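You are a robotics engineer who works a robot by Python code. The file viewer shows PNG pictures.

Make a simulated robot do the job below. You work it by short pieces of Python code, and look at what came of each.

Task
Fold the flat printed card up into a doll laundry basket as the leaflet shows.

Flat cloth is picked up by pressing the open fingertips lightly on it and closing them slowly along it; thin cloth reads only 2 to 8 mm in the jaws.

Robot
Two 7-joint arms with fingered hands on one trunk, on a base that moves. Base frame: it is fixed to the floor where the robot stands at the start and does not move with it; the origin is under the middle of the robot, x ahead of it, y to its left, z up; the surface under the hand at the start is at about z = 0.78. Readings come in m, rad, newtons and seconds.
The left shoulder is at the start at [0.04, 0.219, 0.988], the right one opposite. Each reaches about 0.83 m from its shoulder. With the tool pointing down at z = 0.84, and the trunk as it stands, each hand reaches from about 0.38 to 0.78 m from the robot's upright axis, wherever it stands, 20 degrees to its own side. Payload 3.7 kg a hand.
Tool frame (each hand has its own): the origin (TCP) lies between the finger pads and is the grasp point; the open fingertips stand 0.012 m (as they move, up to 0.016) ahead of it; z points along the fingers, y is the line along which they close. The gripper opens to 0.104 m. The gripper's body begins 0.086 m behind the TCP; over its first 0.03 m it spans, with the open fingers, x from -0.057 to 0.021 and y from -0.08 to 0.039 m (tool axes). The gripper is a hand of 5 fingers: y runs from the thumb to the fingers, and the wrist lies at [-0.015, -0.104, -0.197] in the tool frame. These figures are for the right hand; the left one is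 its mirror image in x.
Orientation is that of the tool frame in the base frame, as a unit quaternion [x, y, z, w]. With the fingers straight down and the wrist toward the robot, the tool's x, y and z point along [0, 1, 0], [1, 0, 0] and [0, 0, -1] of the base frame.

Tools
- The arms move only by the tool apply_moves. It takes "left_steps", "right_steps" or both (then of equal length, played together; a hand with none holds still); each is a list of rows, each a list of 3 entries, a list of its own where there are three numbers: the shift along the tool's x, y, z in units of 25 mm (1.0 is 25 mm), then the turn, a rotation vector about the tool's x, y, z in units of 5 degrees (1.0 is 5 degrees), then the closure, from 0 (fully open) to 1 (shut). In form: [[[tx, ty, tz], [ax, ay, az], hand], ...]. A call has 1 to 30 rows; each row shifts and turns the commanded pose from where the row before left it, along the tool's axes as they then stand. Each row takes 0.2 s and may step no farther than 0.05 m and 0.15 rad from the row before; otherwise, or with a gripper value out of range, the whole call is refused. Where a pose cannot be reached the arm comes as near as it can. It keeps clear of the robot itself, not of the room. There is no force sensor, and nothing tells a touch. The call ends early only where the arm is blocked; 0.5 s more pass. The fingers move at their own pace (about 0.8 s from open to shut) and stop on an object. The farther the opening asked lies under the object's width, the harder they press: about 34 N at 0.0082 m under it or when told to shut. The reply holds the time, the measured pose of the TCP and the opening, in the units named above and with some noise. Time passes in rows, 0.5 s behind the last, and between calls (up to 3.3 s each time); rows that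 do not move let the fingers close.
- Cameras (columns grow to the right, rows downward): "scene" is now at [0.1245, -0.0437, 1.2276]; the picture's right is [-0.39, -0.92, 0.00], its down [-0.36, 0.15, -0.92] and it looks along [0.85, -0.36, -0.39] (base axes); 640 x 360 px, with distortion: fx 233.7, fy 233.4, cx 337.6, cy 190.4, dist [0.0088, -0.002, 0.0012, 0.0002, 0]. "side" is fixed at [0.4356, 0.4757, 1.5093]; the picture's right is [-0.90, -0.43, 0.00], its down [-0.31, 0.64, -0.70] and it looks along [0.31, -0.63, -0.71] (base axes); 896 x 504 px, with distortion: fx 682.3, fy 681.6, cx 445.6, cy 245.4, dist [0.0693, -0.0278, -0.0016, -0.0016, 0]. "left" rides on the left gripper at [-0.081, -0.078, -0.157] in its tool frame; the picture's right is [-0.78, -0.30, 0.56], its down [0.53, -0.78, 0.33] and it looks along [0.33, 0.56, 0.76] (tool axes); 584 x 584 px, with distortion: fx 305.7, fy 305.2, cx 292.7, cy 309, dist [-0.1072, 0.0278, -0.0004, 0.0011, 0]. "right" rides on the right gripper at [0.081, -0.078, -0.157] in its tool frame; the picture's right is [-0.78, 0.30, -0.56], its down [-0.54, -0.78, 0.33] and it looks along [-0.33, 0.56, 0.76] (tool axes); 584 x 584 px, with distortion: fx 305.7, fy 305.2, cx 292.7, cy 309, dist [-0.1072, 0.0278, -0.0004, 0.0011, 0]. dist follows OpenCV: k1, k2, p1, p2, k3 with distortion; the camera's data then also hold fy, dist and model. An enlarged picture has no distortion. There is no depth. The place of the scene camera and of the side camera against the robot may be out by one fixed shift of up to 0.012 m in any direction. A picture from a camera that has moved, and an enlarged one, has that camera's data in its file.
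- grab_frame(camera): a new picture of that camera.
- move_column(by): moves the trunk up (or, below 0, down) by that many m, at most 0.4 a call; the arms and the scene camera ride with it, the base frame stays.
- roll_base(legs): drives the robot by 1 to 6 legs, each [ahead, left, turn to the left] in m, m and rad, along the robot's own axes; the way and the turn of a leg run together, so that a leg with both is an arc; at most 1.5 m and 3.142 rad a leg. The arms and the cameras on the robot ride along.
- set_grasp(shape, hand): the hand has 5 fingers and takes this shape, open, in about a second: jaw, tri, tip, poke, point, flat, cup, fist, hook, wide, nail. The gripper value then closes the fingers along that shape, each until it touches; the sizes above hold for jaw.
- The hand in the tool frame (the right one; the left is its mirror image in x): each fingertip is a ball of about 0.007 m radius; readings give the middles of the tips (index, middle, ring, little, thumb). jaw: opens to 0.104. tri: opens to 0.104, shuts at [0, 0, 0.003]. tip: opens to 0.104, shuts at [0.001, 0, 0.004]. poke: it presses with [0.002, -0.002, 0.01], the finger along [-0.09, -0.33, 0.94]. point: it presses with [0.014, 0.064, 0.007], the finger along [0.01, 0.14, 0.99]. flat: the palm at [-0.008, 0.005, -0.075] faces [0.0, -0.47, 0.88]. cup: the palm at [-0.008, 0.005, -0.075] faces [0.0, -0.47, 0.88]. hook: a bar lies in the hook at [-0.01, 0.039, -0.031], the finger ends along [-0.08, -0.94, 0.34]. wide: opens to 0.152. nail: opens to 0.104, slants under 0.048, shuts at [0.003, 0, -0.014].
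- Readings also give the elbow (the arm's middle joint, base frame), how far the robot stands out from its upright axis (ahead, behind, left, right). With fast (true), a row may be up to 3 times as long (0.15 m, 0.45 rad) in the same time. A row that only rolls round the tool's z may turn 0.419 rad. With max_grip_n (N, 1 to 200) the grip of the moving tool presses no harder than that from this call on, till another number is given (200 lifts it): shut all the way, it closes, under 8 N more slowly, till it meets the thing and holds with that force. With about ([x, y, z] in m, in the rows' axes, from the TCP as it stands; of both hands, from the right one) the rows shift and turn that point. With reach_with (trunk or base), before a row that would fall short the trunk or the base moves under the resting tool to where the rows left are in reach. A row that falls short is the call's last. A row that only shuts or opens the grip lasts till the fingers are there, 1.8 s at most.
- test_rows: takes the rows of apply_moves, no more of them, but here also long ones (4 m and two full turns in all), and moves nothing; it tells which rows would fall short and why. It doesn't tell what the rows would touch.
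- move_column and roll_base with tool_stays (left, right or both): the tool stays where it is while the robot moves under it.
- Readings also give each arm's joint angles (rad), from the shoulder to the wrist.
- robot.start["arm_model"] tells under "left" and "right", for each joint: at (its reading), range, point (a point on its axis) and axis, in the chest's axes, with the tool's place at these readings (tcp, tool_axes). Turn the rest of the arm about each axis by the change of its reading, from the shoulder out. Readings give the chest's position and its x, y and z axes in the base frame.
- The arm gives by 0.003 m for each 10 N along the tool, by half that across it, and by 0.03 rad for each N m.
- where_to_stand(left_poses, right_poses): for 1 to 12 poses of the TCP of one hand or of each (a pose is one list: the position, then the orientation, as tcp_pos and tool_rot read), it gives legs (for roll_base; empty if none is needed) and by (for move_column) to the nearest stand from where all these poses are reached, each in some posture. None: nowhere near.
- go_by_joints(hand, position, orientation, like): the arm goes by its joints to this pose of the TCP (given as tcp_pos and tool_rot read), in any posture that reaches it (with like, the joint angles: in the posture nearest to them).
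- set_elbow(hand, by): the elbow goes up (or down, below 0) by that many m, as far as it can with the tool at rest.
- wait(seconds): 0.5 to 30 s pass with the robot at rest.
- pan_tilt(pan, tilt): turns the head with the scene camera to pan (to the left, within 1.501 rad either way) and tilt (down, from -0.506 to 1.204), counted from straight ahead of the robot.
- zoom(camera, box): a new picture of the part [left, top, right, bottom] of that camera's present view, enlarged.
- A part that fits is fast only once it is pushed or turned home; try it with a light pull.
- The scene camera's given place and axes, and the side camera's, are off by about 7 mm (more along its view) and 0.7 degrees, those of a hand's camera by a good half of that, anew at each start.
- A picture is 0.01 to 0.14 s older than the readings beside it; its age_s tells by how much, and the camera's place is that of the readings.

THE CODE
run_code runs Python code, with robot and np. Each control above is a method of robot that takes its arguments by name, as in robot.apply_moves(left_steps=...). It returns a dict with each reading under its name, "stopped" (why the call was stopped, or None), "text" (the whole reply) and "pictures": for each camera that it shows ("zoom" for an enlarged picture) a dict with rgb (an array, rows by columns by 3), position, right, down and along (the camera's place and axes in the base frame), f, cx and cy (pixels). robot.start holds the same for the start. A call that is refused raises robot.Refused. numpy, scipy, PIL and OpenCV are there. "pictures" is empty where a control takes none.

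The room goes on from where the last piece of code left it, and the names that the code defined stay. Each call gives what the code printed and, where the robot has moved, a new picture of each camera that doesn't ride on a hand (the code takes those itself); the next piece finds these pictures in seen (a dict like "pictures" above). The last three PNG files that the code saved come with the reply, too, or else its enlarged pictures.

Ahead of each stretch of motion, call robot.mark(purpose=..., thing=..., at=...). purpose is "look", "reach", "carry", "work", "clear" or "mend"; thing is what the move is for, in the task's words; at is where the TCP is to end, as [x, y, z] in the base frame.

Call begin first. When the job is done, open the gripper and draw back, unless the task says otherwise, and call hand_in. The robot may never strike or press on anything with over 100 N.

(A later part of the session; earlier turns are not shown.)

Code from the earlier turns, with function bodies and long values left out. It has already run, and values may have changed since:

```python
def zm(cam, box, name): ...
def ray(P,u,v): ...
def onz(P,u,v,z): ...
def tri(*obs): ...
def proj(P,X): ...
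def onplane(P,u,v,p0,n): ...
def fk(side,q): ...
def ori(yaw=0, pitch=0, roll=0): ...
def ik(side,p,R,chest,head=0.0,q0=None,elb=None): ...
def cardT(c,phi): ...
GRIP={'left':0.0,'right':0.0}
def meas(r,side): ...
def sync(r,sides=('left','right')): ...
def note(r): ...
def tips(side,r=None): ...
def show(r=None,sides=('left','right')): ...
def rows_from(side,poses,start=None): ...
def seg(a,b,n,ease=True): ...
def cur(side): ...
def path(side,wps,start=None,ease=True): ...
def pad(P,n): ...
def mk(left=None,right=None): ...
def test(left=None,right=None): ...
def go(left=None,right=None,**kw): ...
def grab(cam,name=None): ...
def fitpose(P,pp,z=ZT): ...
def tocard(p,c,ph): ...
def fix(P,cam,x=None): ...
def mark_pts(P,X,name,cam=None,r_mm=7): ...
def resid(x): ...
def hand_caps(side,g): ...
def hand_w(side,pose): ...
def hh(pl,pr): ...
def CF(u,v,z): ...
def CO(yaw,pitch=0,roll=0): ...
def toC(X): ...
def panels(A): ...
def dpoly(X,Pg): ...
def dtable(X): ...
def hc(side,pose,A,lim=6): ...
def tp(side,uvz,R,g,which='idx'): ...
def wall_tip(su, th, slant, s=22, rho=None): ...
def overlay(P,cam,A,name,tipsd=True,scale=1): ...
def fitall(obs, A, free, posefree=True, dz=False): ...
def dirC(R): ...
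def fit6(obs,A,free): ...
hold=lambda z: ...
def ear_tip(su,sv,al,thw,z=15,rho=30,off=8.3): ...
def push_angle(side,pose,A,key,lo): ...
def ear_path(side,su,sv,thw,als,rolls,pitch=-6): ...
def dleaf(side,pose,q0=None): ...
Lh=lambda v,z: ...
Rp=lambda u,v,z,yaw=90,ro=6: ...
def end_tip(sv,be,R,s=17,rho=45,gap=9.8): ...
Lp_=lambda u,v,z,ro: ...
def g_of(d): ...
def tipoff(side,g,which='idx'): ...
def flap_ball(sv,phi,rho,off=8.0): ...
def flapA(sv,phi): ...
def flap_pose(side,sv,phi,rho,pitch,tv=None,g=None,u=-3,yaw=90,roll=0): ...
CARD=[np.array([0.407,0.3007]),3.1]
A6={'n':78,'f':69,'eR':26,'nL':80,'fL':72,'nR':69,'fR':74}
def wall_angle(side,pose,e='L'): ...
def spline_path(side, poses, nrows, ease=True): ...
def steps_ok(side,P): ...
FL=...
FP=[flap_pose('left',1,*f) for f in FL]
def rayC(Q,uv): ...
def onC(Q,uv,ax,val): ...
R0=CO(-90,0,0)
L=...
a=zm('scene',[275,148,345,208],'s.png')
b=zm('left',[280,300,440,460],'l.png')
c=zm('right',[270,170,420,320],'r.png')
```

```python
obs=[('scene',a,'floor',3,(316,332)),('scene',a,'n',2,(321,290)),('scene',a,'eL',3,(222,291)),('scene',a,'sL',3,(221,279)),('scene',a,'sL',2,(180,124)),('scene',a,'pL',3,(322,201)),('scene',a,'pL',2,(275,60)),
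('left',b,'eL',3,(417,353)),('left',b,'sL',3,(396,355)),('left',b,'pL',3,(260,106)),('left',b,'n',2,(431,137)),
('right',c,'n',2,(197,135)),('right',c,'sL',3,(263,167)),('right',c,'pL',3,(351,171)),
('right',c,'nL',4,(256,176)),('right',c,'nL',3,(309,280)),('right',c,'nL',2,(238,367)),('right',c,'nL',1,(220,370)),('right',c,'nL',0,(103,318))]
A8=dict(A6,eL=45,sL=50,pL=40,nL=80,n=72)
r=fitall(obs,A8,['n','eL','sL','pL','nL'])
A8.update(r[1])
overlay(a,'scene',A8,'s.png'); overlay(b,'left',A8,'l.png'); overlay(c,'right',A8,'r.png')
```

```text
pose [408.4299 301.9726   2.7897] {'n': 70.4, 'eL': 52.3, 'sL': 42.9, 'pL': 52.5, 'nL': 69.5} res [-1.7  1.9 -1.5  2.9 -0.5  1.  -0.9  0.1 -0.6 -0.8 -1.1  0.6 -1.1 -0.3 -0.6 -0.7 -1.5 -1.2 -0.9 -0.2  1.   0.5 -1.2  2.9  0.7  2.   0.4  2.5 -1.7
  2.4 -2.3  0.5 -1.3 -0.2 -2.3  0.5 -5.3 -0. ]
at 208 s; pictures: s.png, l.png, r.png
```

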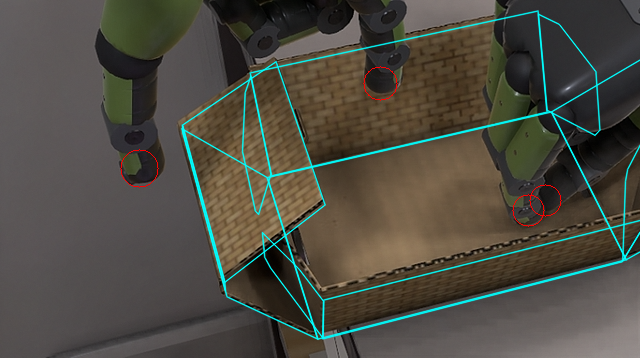

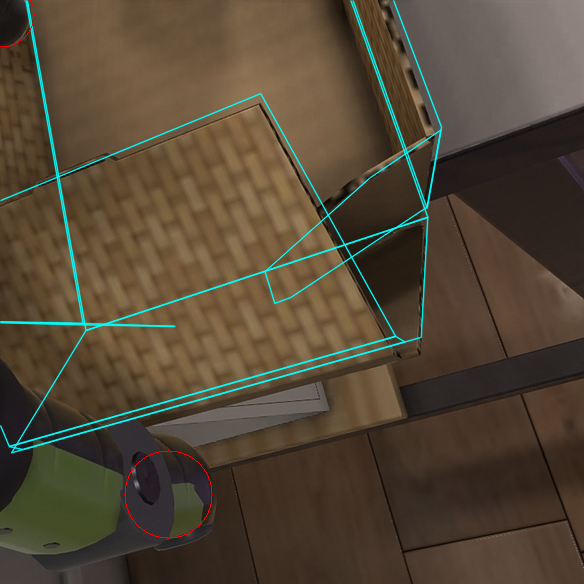

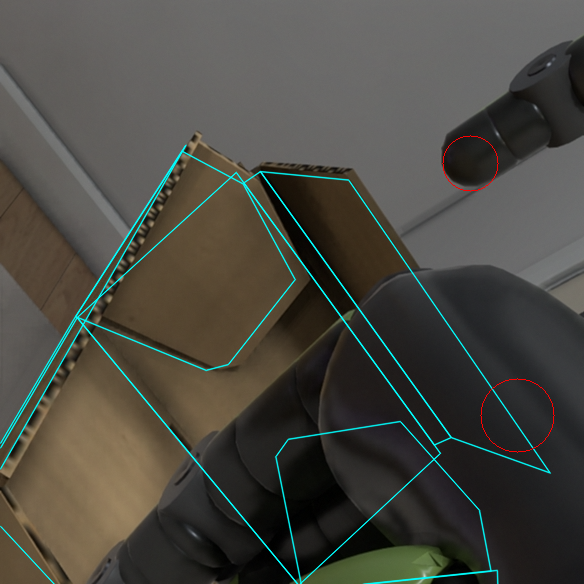

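```python
hand_caps_tip=hand_caps
SHAPE={'left':'tip','right':'tip'}
def hand_caps_wide(side,g):
    sep=15+152*(1-g); A=np.array
    f=lambda a,b,c:A([np.interp(sep,[53,118,167],[a[i],b[i],c[i]]) for i in range(3)])
    I=[A([6,32,-78.]),f((6,35,-37),(6,46,-37),(6,58,-44)),f((6,31,-14),(6,54,-14),(6,74,-26)),f((6,25,3.5),(6,59,3),(6,83.5,-13))]
    T=[A([8,-27,-97.]),f((2,-32,-50),(3,-40,-51),(3,-52,-57)),f((0,-34,-18),(0,-51,-19),(0,-70,-30)),f((0,-28,3.7),(0,-60,2),(0,-83.5,-13))]
    C=[('th1',T[0],T[1],17,12),('th2',T[1],T[2],10,9.5),('th3',T[2],T[3],9.5,7.5)]
    for n,dx,dz in (('idx',0,0),('mid',-17,1),('ring',-34,-3),('lit',-49,-20)):
        J=[p+A([dx,0,dz*k]) for p,k in zip(I,(0.3,0.6,0.8,1))]
        C+=[(n+'1',J[0],J[1],10.5,9.5),(n+'2',J[1],J[2],9.5,8.5),(n+'3',J[2],J[3],8.5,7)]
    for x in (4,-17,-38): C.append(('palm',A([x,18,-90.]),A([x*0.6-7,-52,-135.]),19,25))
    C+=[('wrist',A([-15,-66,-147.]),A([-15,-104,-197.]),40,48),('cam',A([86,-86,-168.]),A([86,-86,-168.]),24,24),('cam',A([80,-86,-168.]),A([0,-86,-175.]),9,9)]
    names=[];X=[];Rr=[]
    for n,a,b,r0,r1 in C:
        k=max(2,int(np.linalg.norm(b-a)/4)+1)
        for s in np.linspace(0,1,k): names.append(n);X.append(a+(b-a)*s);Rr.append(r0+(r1-r0)*s)
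    X=np.array(X)/1000
    if side=='left': X[:,0]*=-1
    return np.array(names),X,np.array(Rr)/1000
def hand_caps(side,g): return hand_caps_wide(side,g) if SHAPE[side]=='wide' else hand_caps_tip(side,g)
CARD[0]=np.array([0.408,0.3015]); CARD[1]=3.0
A8=dict(A6,eL=52,sL=43,pL=52,nL=72,n=72)
p0,R0,g0=cur('right'); c0=toC(p0); print(c0)
wr=[cur('right'),(CF(c0[0],c0[1]+1,22),CO(98,13,10),1),(CF(-10,-36,50),CO(95,10,8),1),(CF(-5,-33,72),CO(75,5,3),1),(CF(0,-30,76),CO(35,0,-3),1),(CF(0,-28,72),CO(0,0,-5),1)]
Rp=spline_path('right',wr,17)
Lstart=tp('left',(-3,120,33),CO(-90,36,0),0.25,'th')
Lp=spline_path('left',[cur('left'),tp('left',(-3,128,65),CO(-86,16,0),0.22,'th'),Lstart],17)
print(steps_ok('right',Rp),steps_ok('left',Lp))
for l,r_ in zip(Lp,Rp): print(np.round(toC(r_[0])),hc('right',r_,A8,6),'|',hc('left',l,A8,10),hh(l,r_))
test(Lp,Rp)
SHAPE['right']='wide'
for z,g in ((72,0),(50,0),(34,0),(34,0.15),(34,0.3)):
    P=(CF(0,-28,z),CO(0,0,-5),g); print(z,g,hc('right',P,A8 if g<0.3 else dict(A8,n=90,f=90),8),hh(Lstart,P))
for f,P_ in zip(FL,FP): print(f[0],hh(P_,P),{k:v for k,v in hc('right',P,dict(A8,n=90,f=90,**flapA(1,f[0])),25).items() if k[-1]=='L'})
SHAPE['right']='tip'
```

```text
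[-15.7658 -40.0913   3.6845]
[0.014 0.154] [0.002 0.048]
[-16. -40.  12.] {'floor': ('th3', 0.4), 'nR': ('th2', 0.5), 'table': ('th3', 1.9)} | {} (30, 'idx3', 'ring')
[-16. -39.  23.] {} | {} (29, 'idx3', 'ring')
[-13. -38.  37.] {} | {} (26, 'idx3', 'ring')
[-10. -36.  50.] {} | {} (24, 'idx3', 'mid')
[ -8. -35.  60.] {} | {} (24, 'idx3', 'mid')
[ -6. -34.  69.] {} | {} (26, 'idx3', 'mid')
[ -5. -33.  73.] {} | {} (30, 'idx3', 'idx1')
[ -3. -32.  74.] {} | {} (32, 'idx3', 'idx1')
[ -2. -31.  75.] {} | {} (36, 'idx3', 'idx1')
[ -1. -31.  76.] {} | {} (40, 'idx3', 'idx2')
[ -0. -30.  76.] {} | {} (44, 'idx3', 'idx2')
[  0. -30.  76.] {} | {} (49, 'idx3', 'idx2')
[  0. -29.  75.] {} | {} (53, 'idx3', 'idx2')
[  0. -29.  75.] {} | {} (56, 'idx3', 'idx2')
[  0. -28.  74.] {} | {} (59, 'idx3', 'idx2')
[  0. -28.  73.] {} | {} (61, 'idx3', 'idx3')
[  0. -28.  72.] {} | {} (61, 'idx3', 'th3')
every row is in reach
left fingertips at the last pose, as now bent (base frame): [[0.403, 0.344, 0.868], [0.407, 0.415, 0.88], [0.424, 0.424, 0.884], [0.434, 0.429, 0.889], [0.399, 0.422, 0.812]]
right fingertips at the last pose, as now bent (base frame): [[0.415, 0.275, 0.851], [0.407, 0.26, 0.911], [0.406, 0.242, 0.916], [0.406, 0.23, 0.92], [0.406, 0.271, 0.853]]
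72 0 {} (81, 'idx3', 'th1')
50 0 {} (71, 'idx3', 'palm')
34 0 {'n': ('th3', 7.1), 'f': ('mid3', 5.7)} (64, 'idx3', 'palm')
34 0.15 {'n': ('th3', -3.9), 'f': ('mid3', -5.5), 'fR': ('ring3', 1.0)} (64, 'idx3', 'palm')
34 0.3 {'n': ('th2', -3.3), 'f': ('mid2', -2.3), 'fR': ('ring2', 2.1)} (63, 'idx3', 'th1')
22 (71, 'palm', 'cam') {}
42 (62, 'palm', 'cam') {}
62 (54, 'idx1', 'th1') {}
82 (43, 'mid', 'palm') {}
100 (44, 'mid', 'palm') {}
118 (42, 'mid', 'palm') {}
135 (39, 'mid', 'palm') {}
150 (35, 'mid', 'palm') {}
163 (34, 'mid', 'palm') {}
174 (35, 'mid', 'palm') {}
180 (37, 'mid', 'palm') {}
at 208 s; pictures: scene, side
```

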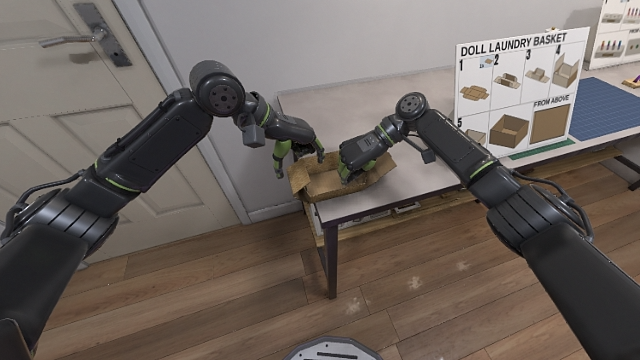

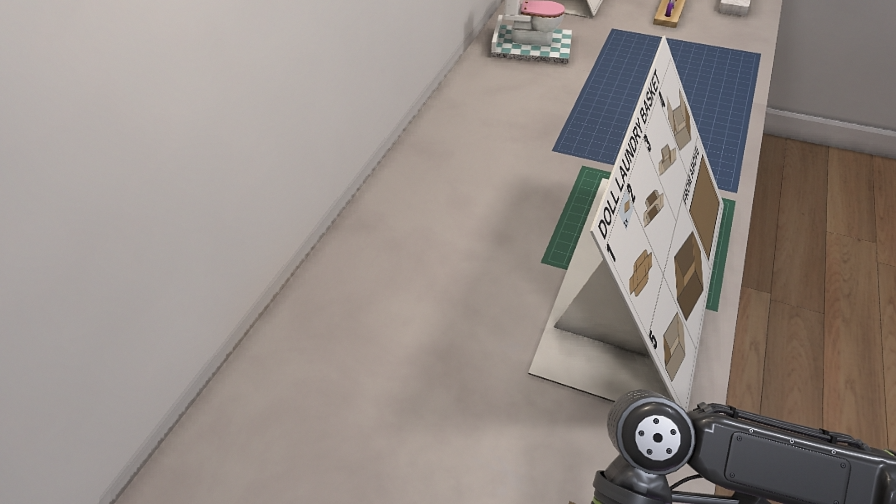

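```python
wr=[cur('right'),(CF(-13,-37,22),CO(98,13,10),1),(CF(-8,-33,50),CO(95,10,8),1),(CF(-4,-29,72),CO(75,5,4),1),(CF(0,-22,76),CO(35,0,0),1),(CF(1,-17,70),CO(0,0,0),1)]
Rp=spline_path('right',wr,19)
Lp=spline_path('left',[cur('left'),tp('left',(-3,128,65),CO(-86,16,0),0.22,'th'),Lstart],19)
print(steps_ok('right',Rp),steps_ok('left',Lp),min(hh(l,r_)[0] for l,r_ in zip(Lp,Rp)))
robot.mark(purpose='mend',thing='side walls of the card, to hold them upright for the left flap that sprang out',at=CF(1,-17,34).tolist())
go(Lp,Rp)
r=note(robot.set_grasp(shape='wide',hand='right')); SHAPE['right']='wide'; GRIP['right']=0.0
show(); print(toC(tips('right')))
a=zm('scene',[265,110,425,225],'s.png'); c=zm('right',[150,130,450,430],'r.png'); b=zm('left',[200,200,440,440],'l.png')
overlay(a,'scene',A8,'s.png'); overlay(c,'right',A8,'r.png'); overlay(b,'left',A8,'l.png')
```

```text
[0.013 0.138] [0.002 0.043] 20
t 213.1 stopped None chest [-0.0957, 0.4326, 1.0699] base [-0.0985, 0.4352, -0.354]
left tcp [0.4017 0.3853 0.8447] err mm [1.1 0.1 0.7] rot err [ 0.2 -0.   0.3] w 0.077 q [0.464, 0.768, -0.424, 1.806, 1.772, -0.895, -0.871] elb [0.2021, 0.7853, 0.8679]
   tips tool [[0.0003, 0.0467, 0.0044], [0.0076, -0.0026, -0.0467], [0.0246, -0.0067, -0.0554], [0.0368, -0.0075, -0.0621], [-0.0003, -0.0472, 0.0034]]
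   idx,thumb world [0.4043 0.3449 0.8684] [0.3994 0.4215 0.8143]
right tcp [0.4099 0.2844 0.8504] err mm [ 0.  -0.2 -1.1] rot err [ 0.2  0.1 -0. ] w 0.1481 q [1.258, 0.286, -1.239, 1.656, 0.792, -1.398, 0.864] elb [0.1197, 0.0451, 0.9801]
   tips tool [[0.004, 0.0775, -0.0114], [-0.0107, 0.08, -0.0111], [-0.0277, 0.0765, -0.0129], [-0.0458, 0.0634, -0.0243], [0.0001, -0.0807, -0.0133]]
   idx,thumb world [0.4871 0.2924 0.8617] [0.3293 0.2802 0.8638]
[[ 78.5173 -13.2247  80.216 ]
 [ 81.0168 -27.9233  79.8498]
 [ 77.5191 -44.9308  81.5816]
 [ 64.4339 -63.0795  92.9211]
 [-79.6801 -17.1331  82.3055]]
at 213 s; pictures: scene, side, s.png, r.png, l.png
```

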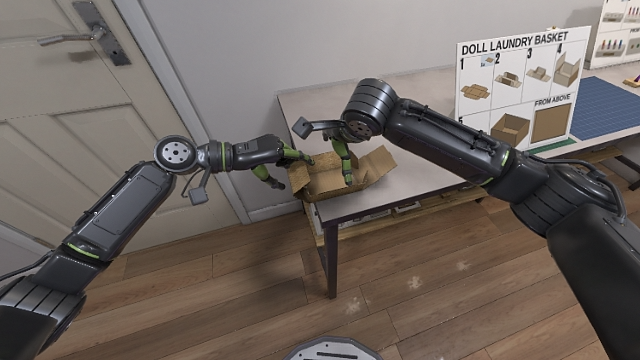

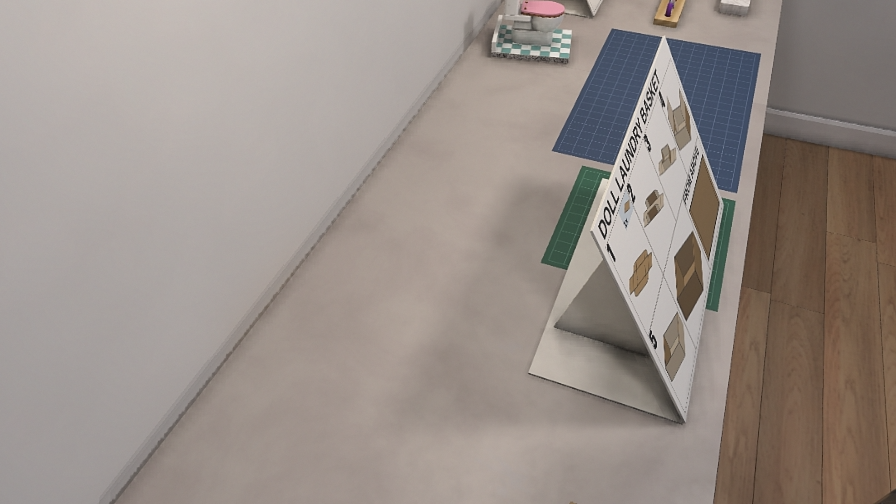

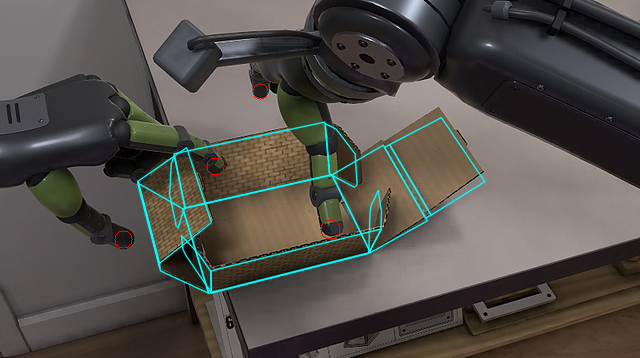

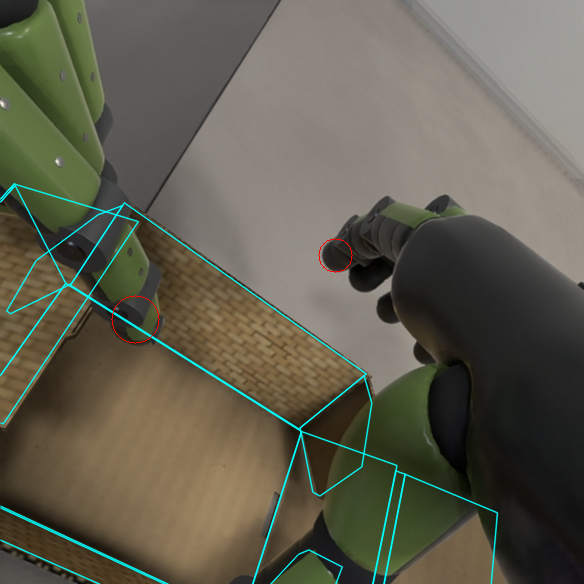

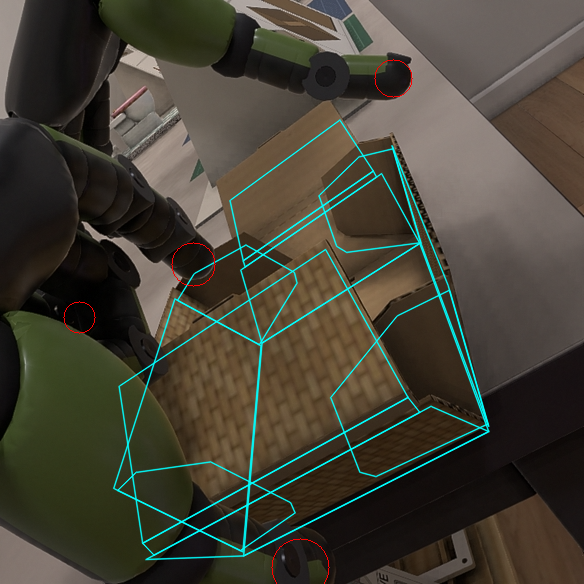

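```python
Rg=CO(0,0,0)
Rp=[(CF(1,-17,z),Rg,g) for z,g in ((62,0),(50,0),(40,0),(34,0.04),(33,0.09),(33,0.14),(33,0.19),(33,0.22))]
go(None,Rp,max_grip_n=6); show(); print(toC(tips('right')))
A9=dict(A8,n=90,f=90,eR=30)
a=zm('scene',[275,130,405,215],'s.png'); c=zm('right',[150,230,400,480],'r.png'); b=zm('left',[240,200,440,400],'l.png')
overlay(a,'scene',A9,'s.png'); overlay(c,'right',A9,'r.png'); overlay(b,'left',A9,'l.png')
```

```text
t 215.5 stopped None chest [-0.096, 0.4326, 1.0699] base [-0.0985, 0.4352, -0.354]
left tcp [0.4016 0.3853 0.8447] err mm [1.  0.1 0.7] rot err [ 0.2 -0.   0.3] w 0.077 q [0.464, 0.768, -0.426, 1.806, 1.772, -0.897, -0.871] elb [0.2021, 0.7853, 0.8679]
   tips tool [[0.0003, 0.0467, 0.0044], [0.0076, -0.0026, -0.0467], [0.0246, -0.0067, -0.0554], [0.0368, -0.0075, -0.0621], [-0.0003, -0.0472, 0.0034]]
   idx,thumb world [0.4042 0.3449 0.8684] [0.3993 0.4215 0.8143]
right tcp [0.408  0.2844 0.8137] err mm [-1.9 -0.2 -0.8] rot err [ 0.1  0.2 -0.1] w 0.144 q [1.194, 0.291, -1.272, 1.644, 0.731, -1.344, 0.869] elb [0.1125, 0.046, 0.9612]
   tips tool [[0.0063, 0.075, -0.0084], [-0.011, 0.0763, -0.0075], [-0.0272, 0.0723, -0.0078], [-0.0434, 0.0688, -0.0293], [0.0, -0.0775, -0.0104]]
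   idx,thumb world [0.4826 0.2945 0.8218] [0.3306 0.2804 0.8244]
[[ 74.1488 -10.898   40.2942]
 [ 75.4198 -28.1985  39.3624]
 [ 71.3976 -44.3931  39.6546]
 [ 67.9644 -60.6209  61.1444]
 [-78.3505 -16.9802  42.9257]]
at 216 s; pictures: scene, side, s.png, r.png, l.png
```

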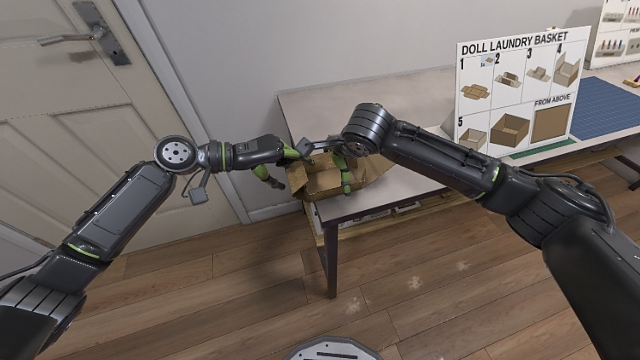

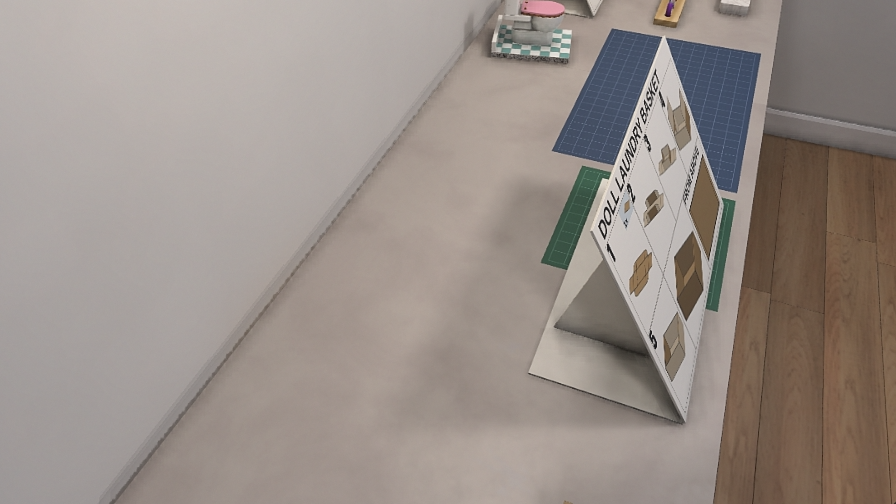

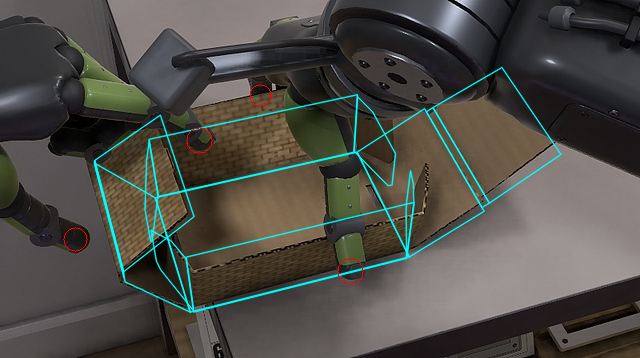

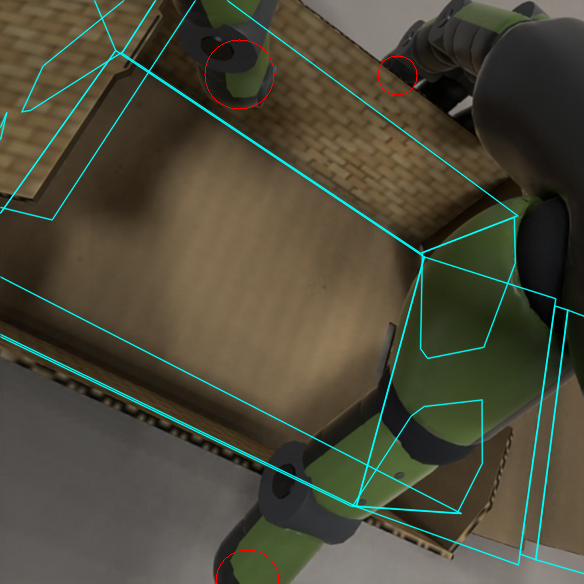

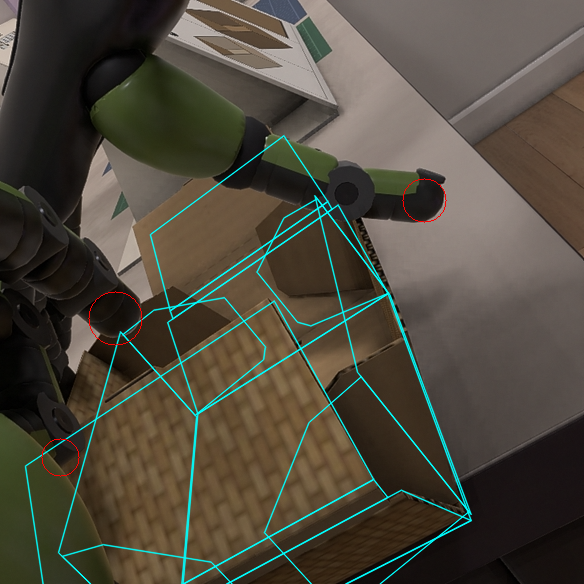

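```python
r=robot.grab_frame(camera='right'); note(r); show(sides=('right',))
a=zm('scene',[310,140,380,205],'s.png'); c=zm('right',[150,230,400,480],'r.png'); b=zm('left',[320,230,420,330],'l.png')
```

```text
Traceback (most recent call last):
  File "code130", line 1, in <module>
    r=robot.grab_frame(camera='right'); note(r); show(sides=('right',))
                                                 ~~~~^^^^^^^^^^^^^^^^^^
  File "code20", line 12, in show
    print('t',r['clock'],'stopped',r['stopped'],'chest',r['chest position'],'base',r['robot x, y, heading'])
              ~^^^^^^^^^
KeyError: 'clock'
at 216 s; pictures: none, as the robot has not moved
```

```python
print(r.keys())
note(robot.wait(seconds=0.5)); show(sides=('right',)); print(toC(tips('right')))
a=zm('scene',[310,140,380,205],'s.png'); c=zm('right',[150,230,400,480],'r.png'); b=zm('left',[320,230,420,330],'l.png')
```

```text
dict_keys(['stopped', 'text', 'taken', 'pictures'])
t 216.1 stopped None chest [-0.0959, 0.4326, 1.0699] base [-0.0985, 0.4352, -0.354]
right tcp [0.408  0.2845 0.8137] err mm [-1.9 -0.1 -0.8] rot err [ 0.1  0.2 -0.1] w 0.1434 q [1.194, 0.291, -1.272, 1.644, 0.731, -1.344, 0.869] elb [0.1125, 0.046, 0.9612]
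   tips tool [[0.0063, 0.075, -0.0084], [-0.011, 0.0763, -0.0075], [-0.0272, 0.0723, -0.0078], [-0.0434, 0.0688, -0.0293], [-0.0008, -0.0761, -0.0087]]
   idx,thumb world [0.4826 0.2946 0.8218] [0.3321 0.2798 0.8227]
[[ 74.154  -10.7982  40.2942]
 [ 75.4251 -28.0986  39.3624]
 [ 71.4028 -44.2933  39.6546]
 [ 67.9696 -60.521   61.1444]
 [-76.9536 -17.6798  41.2187]]
at 216 s; pictures: scene, side, s.png, r.png, l.png
```

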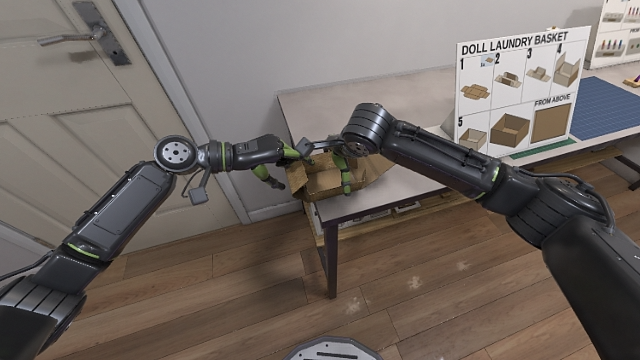

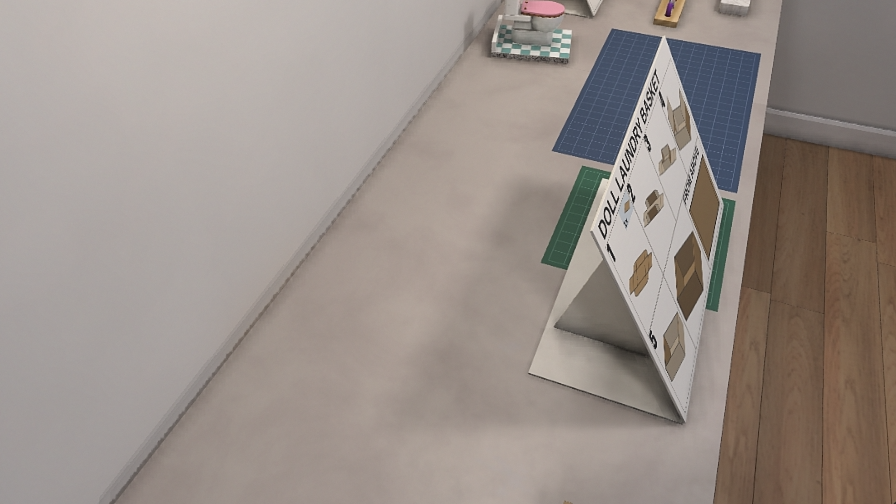

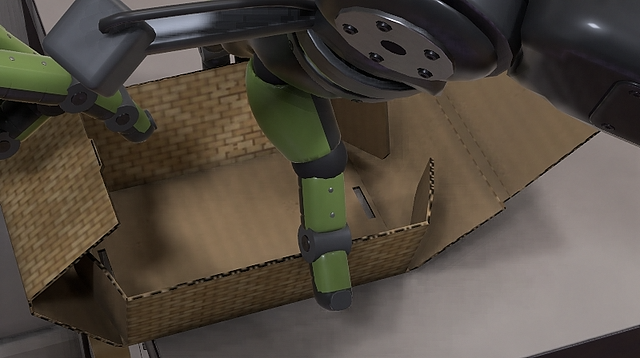

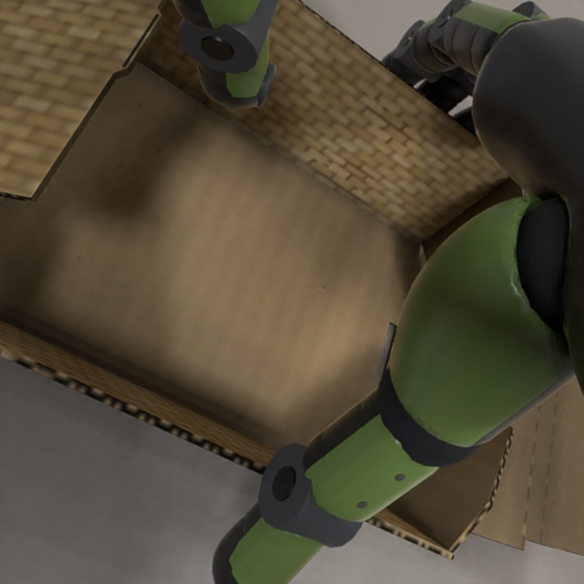

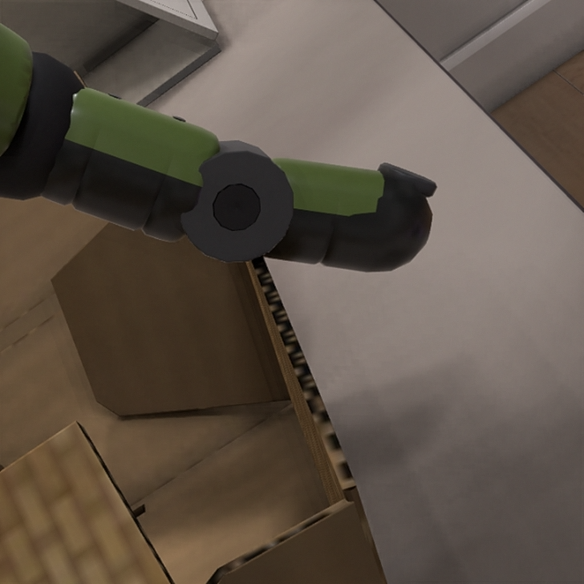

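```python
Rp=[(CF(1,-17,z),CO(0,pt,0),0.22) for z,pt in ((35,0.5),(37,1),(39,1.5),(41,2),(41,2),(41,2))]
go(None,Rp); show(sides=('right',)); print(toC(tips('right')))
a=zm('scene',[275,130,405,215],'s.png'); c=zm('right',[150,230,400,480],'r.png'); b=zm('left',[240,200,440,400],'l.png')
overlay(a,'scene',A9,'s.png'); overlay(c,'right',A9,'r.png'); overlay(b,'left',A9,'l.png')
```

```text
t 217.8 stopped None chest [-0.0958, 0.4326, 1.0699] base [-0.0985, 0.4352, -0.354]
right tcp [0.4096 0.2862 0.8226] err mm [-0.3  1.6  0.1] rot err [0.2 0.1 0.1] w 0.1263 q [1.196, 0.3, -1.265, 1.674, 0.707, -1.34, 0.887] elb [0.1114, 0.0446, 0.9614]
   tips tool [[0.006, 0.0669, -0.0031], [-0.0105, 0.0688, -0.0019], [-0.0274, 0.0674, -0.0032], [-0.0434, 0.0646, -0.0238], [-0.0003, -0.0702, -0.0045]]
   idx,thumb world [0.4759 0.2958 0.8279] [0.3394 0.2821 0.8248]
[[ 67.5518  -9.2851  46.4004]
 [ 69.5135 -25.7784  45.2074]
 [ 68.096  -42.6845  46.4042]
 [ 64.6486 -58.7584  66.848 ]
 [-69.5118 -15.7708  43.3071]]
at 218 s; pictures: scene, side, s.png, r.png, l.png
```

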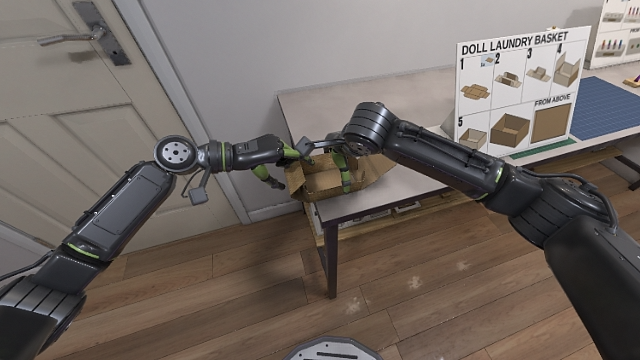

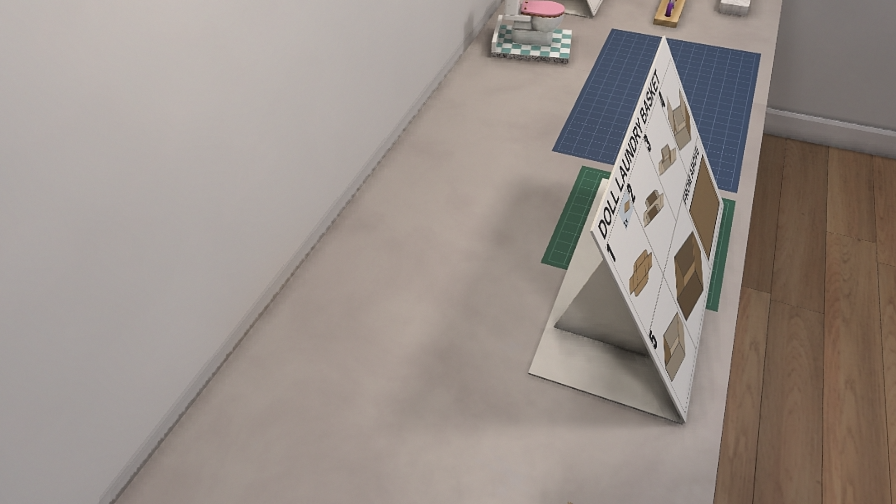

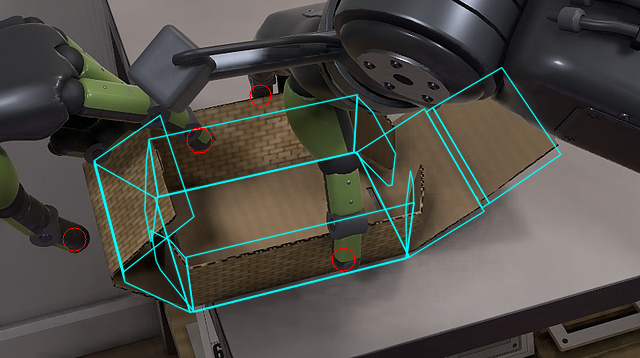

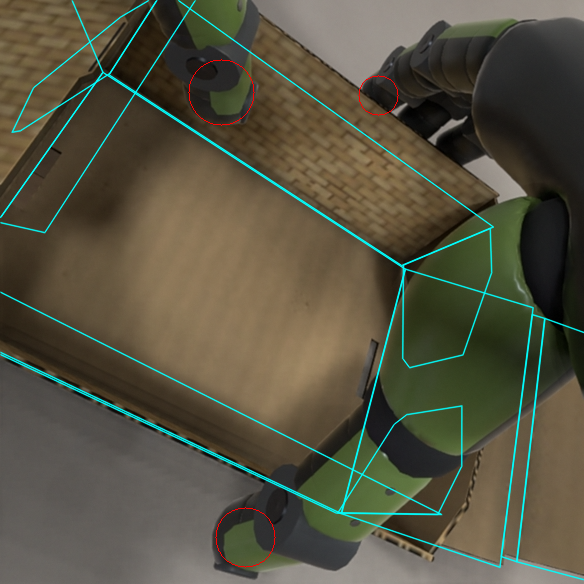

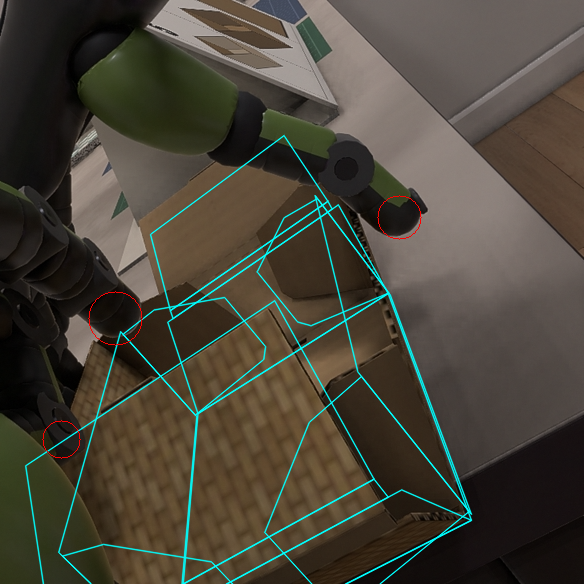

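```python
def wall_angle2(side,pose,e,A):
    n,X,Rr=hand_w(side,pose); Xc=toC(X); m=np.array([s.startswith('th') for s in n])
    for a in np.arange(100,0,-1.0):
        P=panels(dict(A,**{'e'+e:a}))
        if min((dpoly(Xc[m],P[k+e])-Rr[m]*1000-0.75).min() for k in 'es')<0: return a
wp=[((113,27),36,0.25),((99,27),34,0.30),((87,32),30,0.42),((79,37),25,0.55),((75.5,40),21,0.63)]
poses=[cur('left')]+[tp('left',(-3,v,z),CO(-90,pt,0),g,'th') for (v,z),pt,g in wp]
L=spline_path('left',poses,10); print(steps_ok('left',L))
for P in L:
    a_=wall_angle2('left',P,'L',A9) or 43
    A=dict(A9,eL=a_); pt_=panels(A)['pL'][2]
    print('th',np.round(toC(P[0]+P[1]@tipoff('left',P[2],'th'))),'idx',np.round(toC(P[0]+P[1]@tipoff('left',P[2]))),a_,np.round(pt_[1:]),hc('left',P,A,12),hh(P,cur('right')))
t=robot.test_rows(**mk(L,None)); print(t['text'])
```

```text
[0.006 0.05 ]
th [ -3. 118.  30.] idx [-3. 44. 84.] 36.0 [78. 72.] {'eL': ('th3', 0.1), 'sL': ('th3', -0.2), 'pL': ('th3', 0.4)} (50, 'idx3', 'palm')
th [ -3. 114.  28.] idx [-3. 41. 81.] 39.0 [74. 73.] {'eL': ('th3', -0.3), 'sL': ('th3', -0.3), 'pL': ('th3', 1.1)} (49, 'idx2', 'palm')
th [ -3. 109.  26.] idx [-3. 36. 79.] 44.0 [68. 73.] {'eL': ('th3', -0.1), 'sL': ('th3', -0.1), 'pL': ('th3', 1.5)} (46, 'idx2', 'palm')
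th [ -3. 103.  27.] idx [-3. 31. 76.] 51.0 [59. 72.] {'eL': ('th3', -0.3), 'sL': ('th3', -0.3), 'pL': ('th3', 1.9)} (42, 'idx2', 'palm')
th [-3. 95. 28.] idx [-3. 26. 73.] 59.0 [49. 70.] {'nL': ('th3', 9.7), 'eL': ('th3', -0.5), 'sL': ('th3', -0.5), 'pL': ('th3', 2.5)} (39, 'idx2', 'palm')
th [-3. 87. 32.] idx [-3. 24. 68.] 70.0 [36. 66.] {'nL': ('th3', 2.3), 'fL': ('th3', 6.2), 'eL': ('th3', -0.6), 'sL': ('th3', 1.5), 'pL': ('idx3', 3.5)} (36, 'idx1', 'palm')
th [-3. 82. 35.] idx [-3. 25. 65.] 79.0 [26. 60.] {'nL': ('th3', -1.2), 'fL': ('th3', 3.8), 'eL': ('th3', -0.3), 'sL': ('th3', 4.2), 'pL': ('idx3', -3.1)} (34, 'idx1', 'palm')
th [-3. 79. 37.] idx [-3. 26. 62.] 85.0 [19. 55.] {'nL': ('th3', -1.2), 'fL': ('th3', 3.8), 'eL': ('th3', -0.0), 'sL': ('th3', 5.2), 'pL': ('idx3', -1.4)} (32, 'mid', 'palm')
th [-3. 77. 39.] idx [-3. 28. 59.] 88.0 [17. 52.] {'nL': ('th3', 0.0), 'fL': ('th3', 4.6), 'eL': ('th3', -0.1), 'sL': ('th3', 5.1), 'pL': ('idx3', -1.6)} (30, 'mid', 'palm')
th [-3. 76. 40.] idx [-3. 29. 58.] 89.0 [16. 52.] {'nL': ('th3', 1.2), 'fL': ('th3', 5.4), 'eL': ('th3', -0.6), 'sL': ('th3', 4.1), 'pL': ('idx3', -2.2)} (28, 'mid', 'palm')
every row is in reach
left fingertips at the last pose, as now bent (base frame): [[0.405, 0.308, 0.847], [0.409, 0.374, 0.877], [0.426, 0.381, 0.883], [0.437, 0.385, 0.889], [0.4, 0.396, 0.814]]
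at 218 s; pictures: scene, side
```

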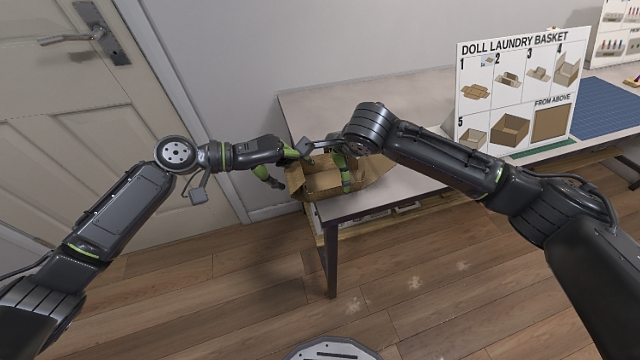

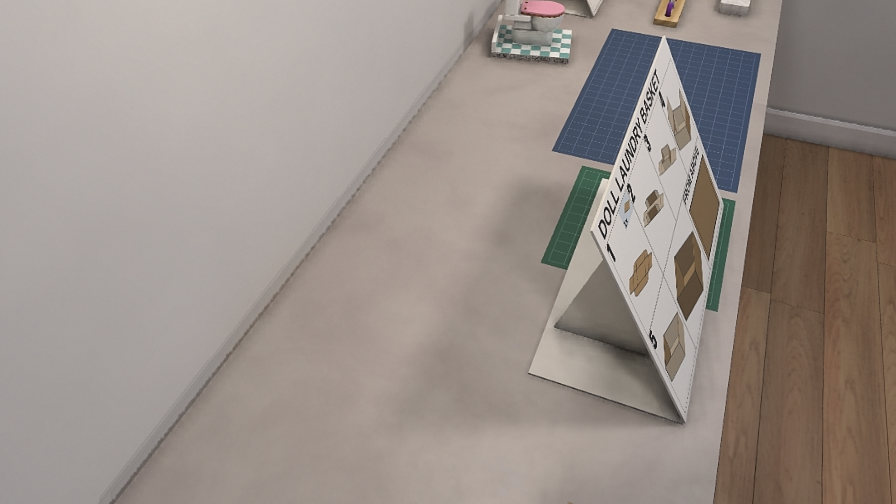

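```python
wp=[((113,27),38,0.25),((99,27),40,0.30),((87,32),38,0.40),((79,37),34,0.52),((75.5,40),27,0.62)]
poses=[cur('left')]+[tp('left',(-3,v,z),CO(-90,pt,0),g,'th') for (v,z),pt,g in wp]
L=spline_path('left',poses,10); print(steps_ok('left',L))
ok=True
for P in L:
    a_=wall_angle2('left',P,'L',A9) or 43
    A=dict(A9,eL=a_); n_,X_,R_=hand_w('left',P); m=np.array([not s.startswith('th') for s in n_])
    d=(dpoly(toC(X_)[m],panels(A)['pL'])-R_[m]*1000-0.75).min()
    print(np.round(toC(P[0]+P[1]@tipoff('left',P[2]))),a_,round(d,1),hh(P,cur('right')))
    if d<0 and a_<85: ok=False
pr,Rr_,gr=cur('right')
Rp=[(pr,Rr_,g) for g in (0.22,0.22,0.22,0.22,0.22,0.26,0.30,0.34,0.34,0.34)]
t=robot.test_rows(**mk(L,Rp)); print(t['text'])
if ok and 'every row' in t['text']:
    robot.mark(purpose='work',thing='left end wall and side walls of the card',at=L[-1][0].tolist())
    go(L,Rp); show(); print(toC(tips('right')))
    A10=dict(A9,eL=90,nL=90,fL=90)
    a=zm('scene',[275,130,405,215],'s.png'); c=zm('right',[100,200,350,450],'r.png'); b=zm('left',[240,200,440,400],'l.png')
    overlay(a,'scene',A10,'s.png'); overlay(c,'right',A10,'r.png'); overlay(b,'left',A10,'l.png')
```

```text
[0.007 0.046]
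[-3. 44. 84.] 36.0 14.2 (50, 'idx3', 'palm')
[-3. 41. 83.] 40.0 13.1 (49, 'idx3', 'palm')
[-3. 37. 83.] 47.0 15.1 (45, 'idx3', 'palm')
[-3. 33. 82.] 55.0 14.5 (42, 'idx2', 'palm')
[-3. 29. 79.] 68.0 7.2 (39, 'idx2', 'palm')
[-3. 28. 75.] 79.0 7.1 (38, 'idx2', 'palm')
[-3. 28. 71.] 85.0 7.8 (36, 'mid', 'palm')
[-3. 29. 68.] 88.0 6.5 (35, 'mid', 'palm')
[-3. 30. 65.] 89.0 4.5 (34, 'mid', 'palm')
[-3. 30. 63.] 89.0 2.8 (33, 'mid', 'palm')
every row is in reach
left fingertips at the last pose, as now bent (base frame): [[0.405, 0.311, 0.854], [0.409, 0.379, 0.877], [0.426, 0.387, 0.882], [0.436, 0.392, 0.888], [0.4, 0.395, 0.812]]
right fingertips at the last pose, as now bent (base frame): [[0.476, 0.294, 0.827], [0.477, 0.277, 0.826], [0.477, 0.261, 0.828], [0.474, 0.245, 0.848], [0.34, 0.281, 0.824]]
t 221.3 stopped None chest [-0.0958, 0.4332, 1.0717] base [-0.0985, 0.4352, -0.354]
left tcp [0.4028 0.3548 0.8367] err mm [ 0.6 -0.  -0.2] rot err [-0.1 -0.   0.3] w 0.0382 q [0.635, 0.723, -0.597, 1.787, 1.569, -0.935, -0.656] elb [0.2328, 0.7608, 0.8839]
   tips tool [[-0.0003, 0.0252, 0.0041], [0.008, -0.0038, -0.0539], [0.0249, -0.0057, -0.0613], [0.0356, -0.0072, -0.0677], [0.0003, -0.0285, 0.0032]]
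   idx,thumb world [0.4039 0.3305 0.8445] [0.4017 0.3787 0.8209]
right tcp [0.4101 0.2853 0.8241] err mm [0.2 0.7 1.6] rot err [0.2 0.1 0.1] w 0.0992 q [1.192, 0.3, -1.267, 1.674, 0.702, -1.337, 0.888] elb [0.1114, 0.0448, 0.967]
   tips tool [[0.0061, 0.0565, 0.004], [-0.0106, 0.0524, 0.004], [-0.0278, 0.0502, -0.0005], [-0.0432, 0.0493, -0.015], [-0.0003, -0.0602, 0.0007]]
   idx,thumb world [0.4663 0.2944 0.822 ] [0.3501 0.2818 0.8214]
[[ 57.8409 -10.0995  40.4653]
 [ 53.767  -26.8048  40.2754]
 [ 51.446  -44.023   44.6434]
 [ 50.0957 -59.4735  59.0544]
 [-58.8954 -16.6648  39.936 ]]
at 222 s; pictures: scene, side, s.png, r.png, l.png
```

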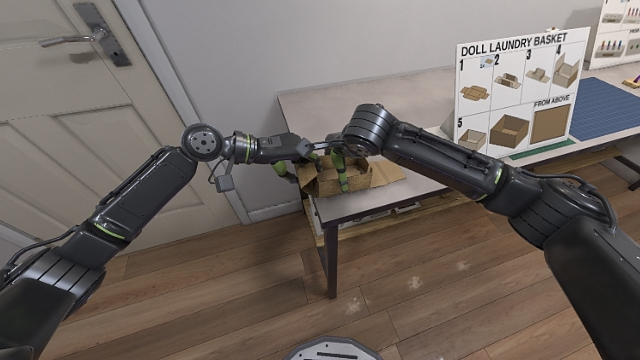

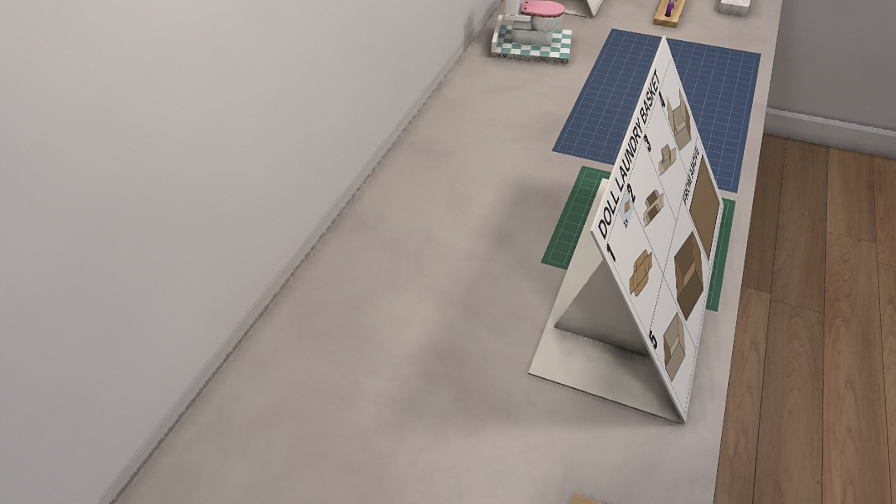

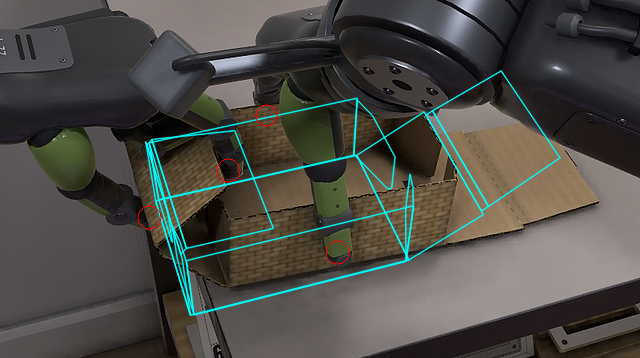

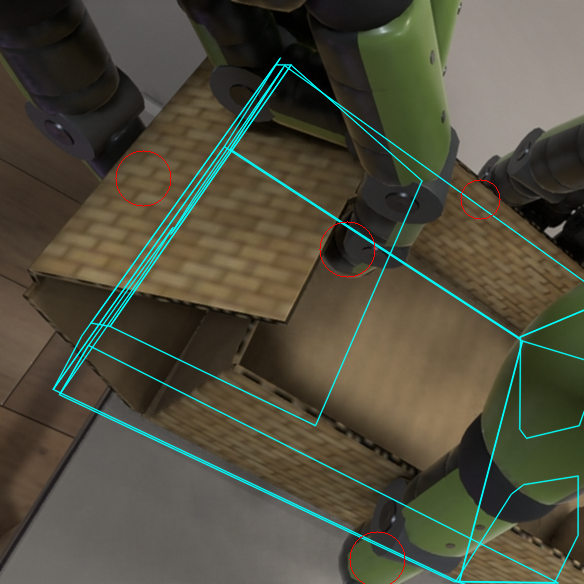

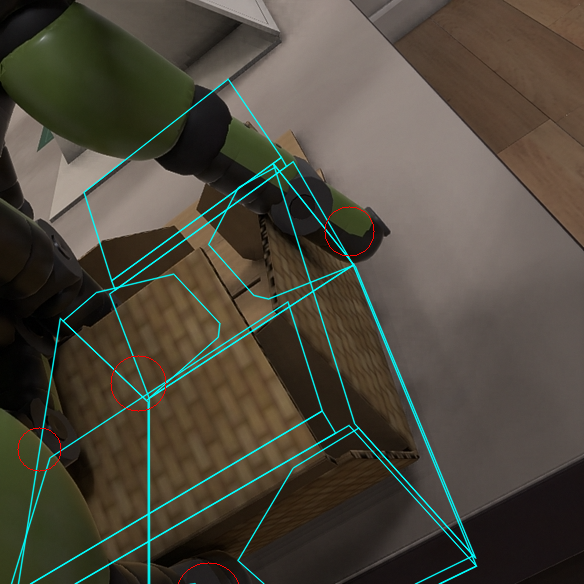

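```python
a=zm('scene',[290,140,410,210],'s.png'); c=zm('right',[90,230,330,470],'r.png'); b=zm('left',[240,210,420,390],'l.png')
```

```text
at 222 s; pictures: s.png, r.png, l.png
```

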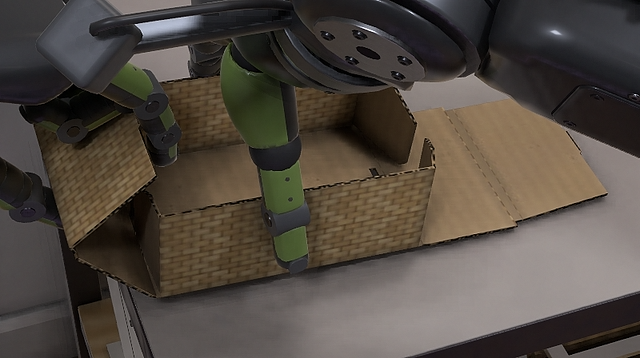

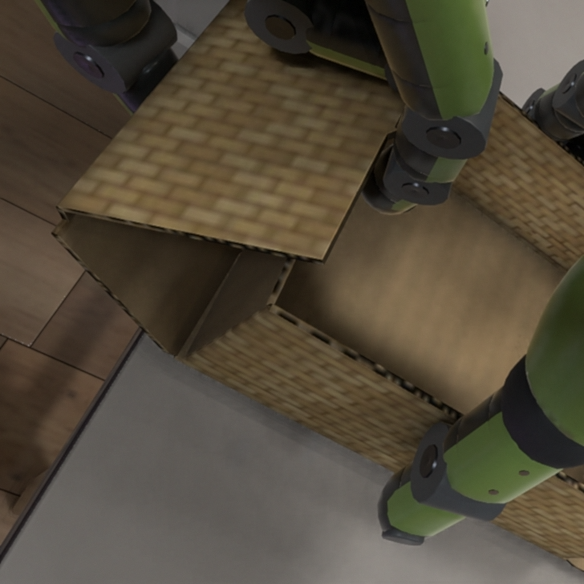

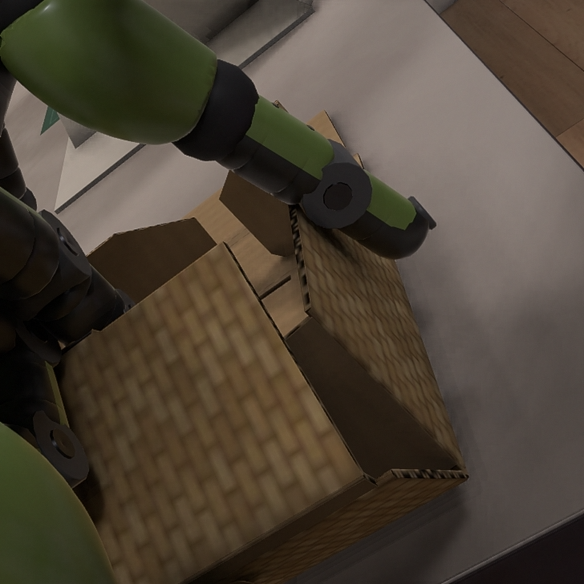

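```python
obs=[('scene',a,'floor',3,(158,296)),('scene',a,'floor',0,(421,245)),('scene',a,'n',2,(161,216)),('scene',a,'n',3,(434,168)),('scene',a,'eL',3,(74,254)),('scene',a,'sL',3,(72,245)),('scene',a,'pL',3,(155,178)),('scene',a,'eR',3,(516,226)),('scene',a,'pR',3,(607,195)),('scene',a,'floor',1,(357,124)),
('right',c,'floor',3,(175,357)),('right',c,'n',2,(271,305)),('right',c,'eL',3,(56,233)),('right',c,'sL',3,(63,211)),('right',c,'pL',3,(323,261)),
('left',b,'floor',3,(467,475)),('left',b,'n',2,(308,316)),('left',b,'eL',3,(393,472)),('left',b,'sL',3,(368,479)),('left',b,'pL',3,(225,243))]
A11=dict(A10,eL=60,eR=3)
x=fit6(obs,A11,['n','eL','sL','pL','eR'])
```

```text
pose [407.7581 278.3529   2.3223] dz,rx,ry [11.2393  3.6445  1.4972] {'n': 94.8, 'eL': 45.5, 'sL': 25.4, 'pL': 71.4, 'eR': 2.1} res [-1.   1.3  0.2  0.7 -1.2  1.4 -0.9  0.8  0.3  2.9 -1.4  1.8 -0.1  0.7  0.3 -0.4  0.1  0.3 -0.7 -0.5  1.3  1.1  0.4  0.2  0.6  0.3  0.5 -0.5  0.1
  0.4 -1.2 -1.2 -1.1 -0.3 -1.3  0.3 -2.3 -1.2 -1.   0.1]
at 222 s; pictures: none, as the robot has not moved
```

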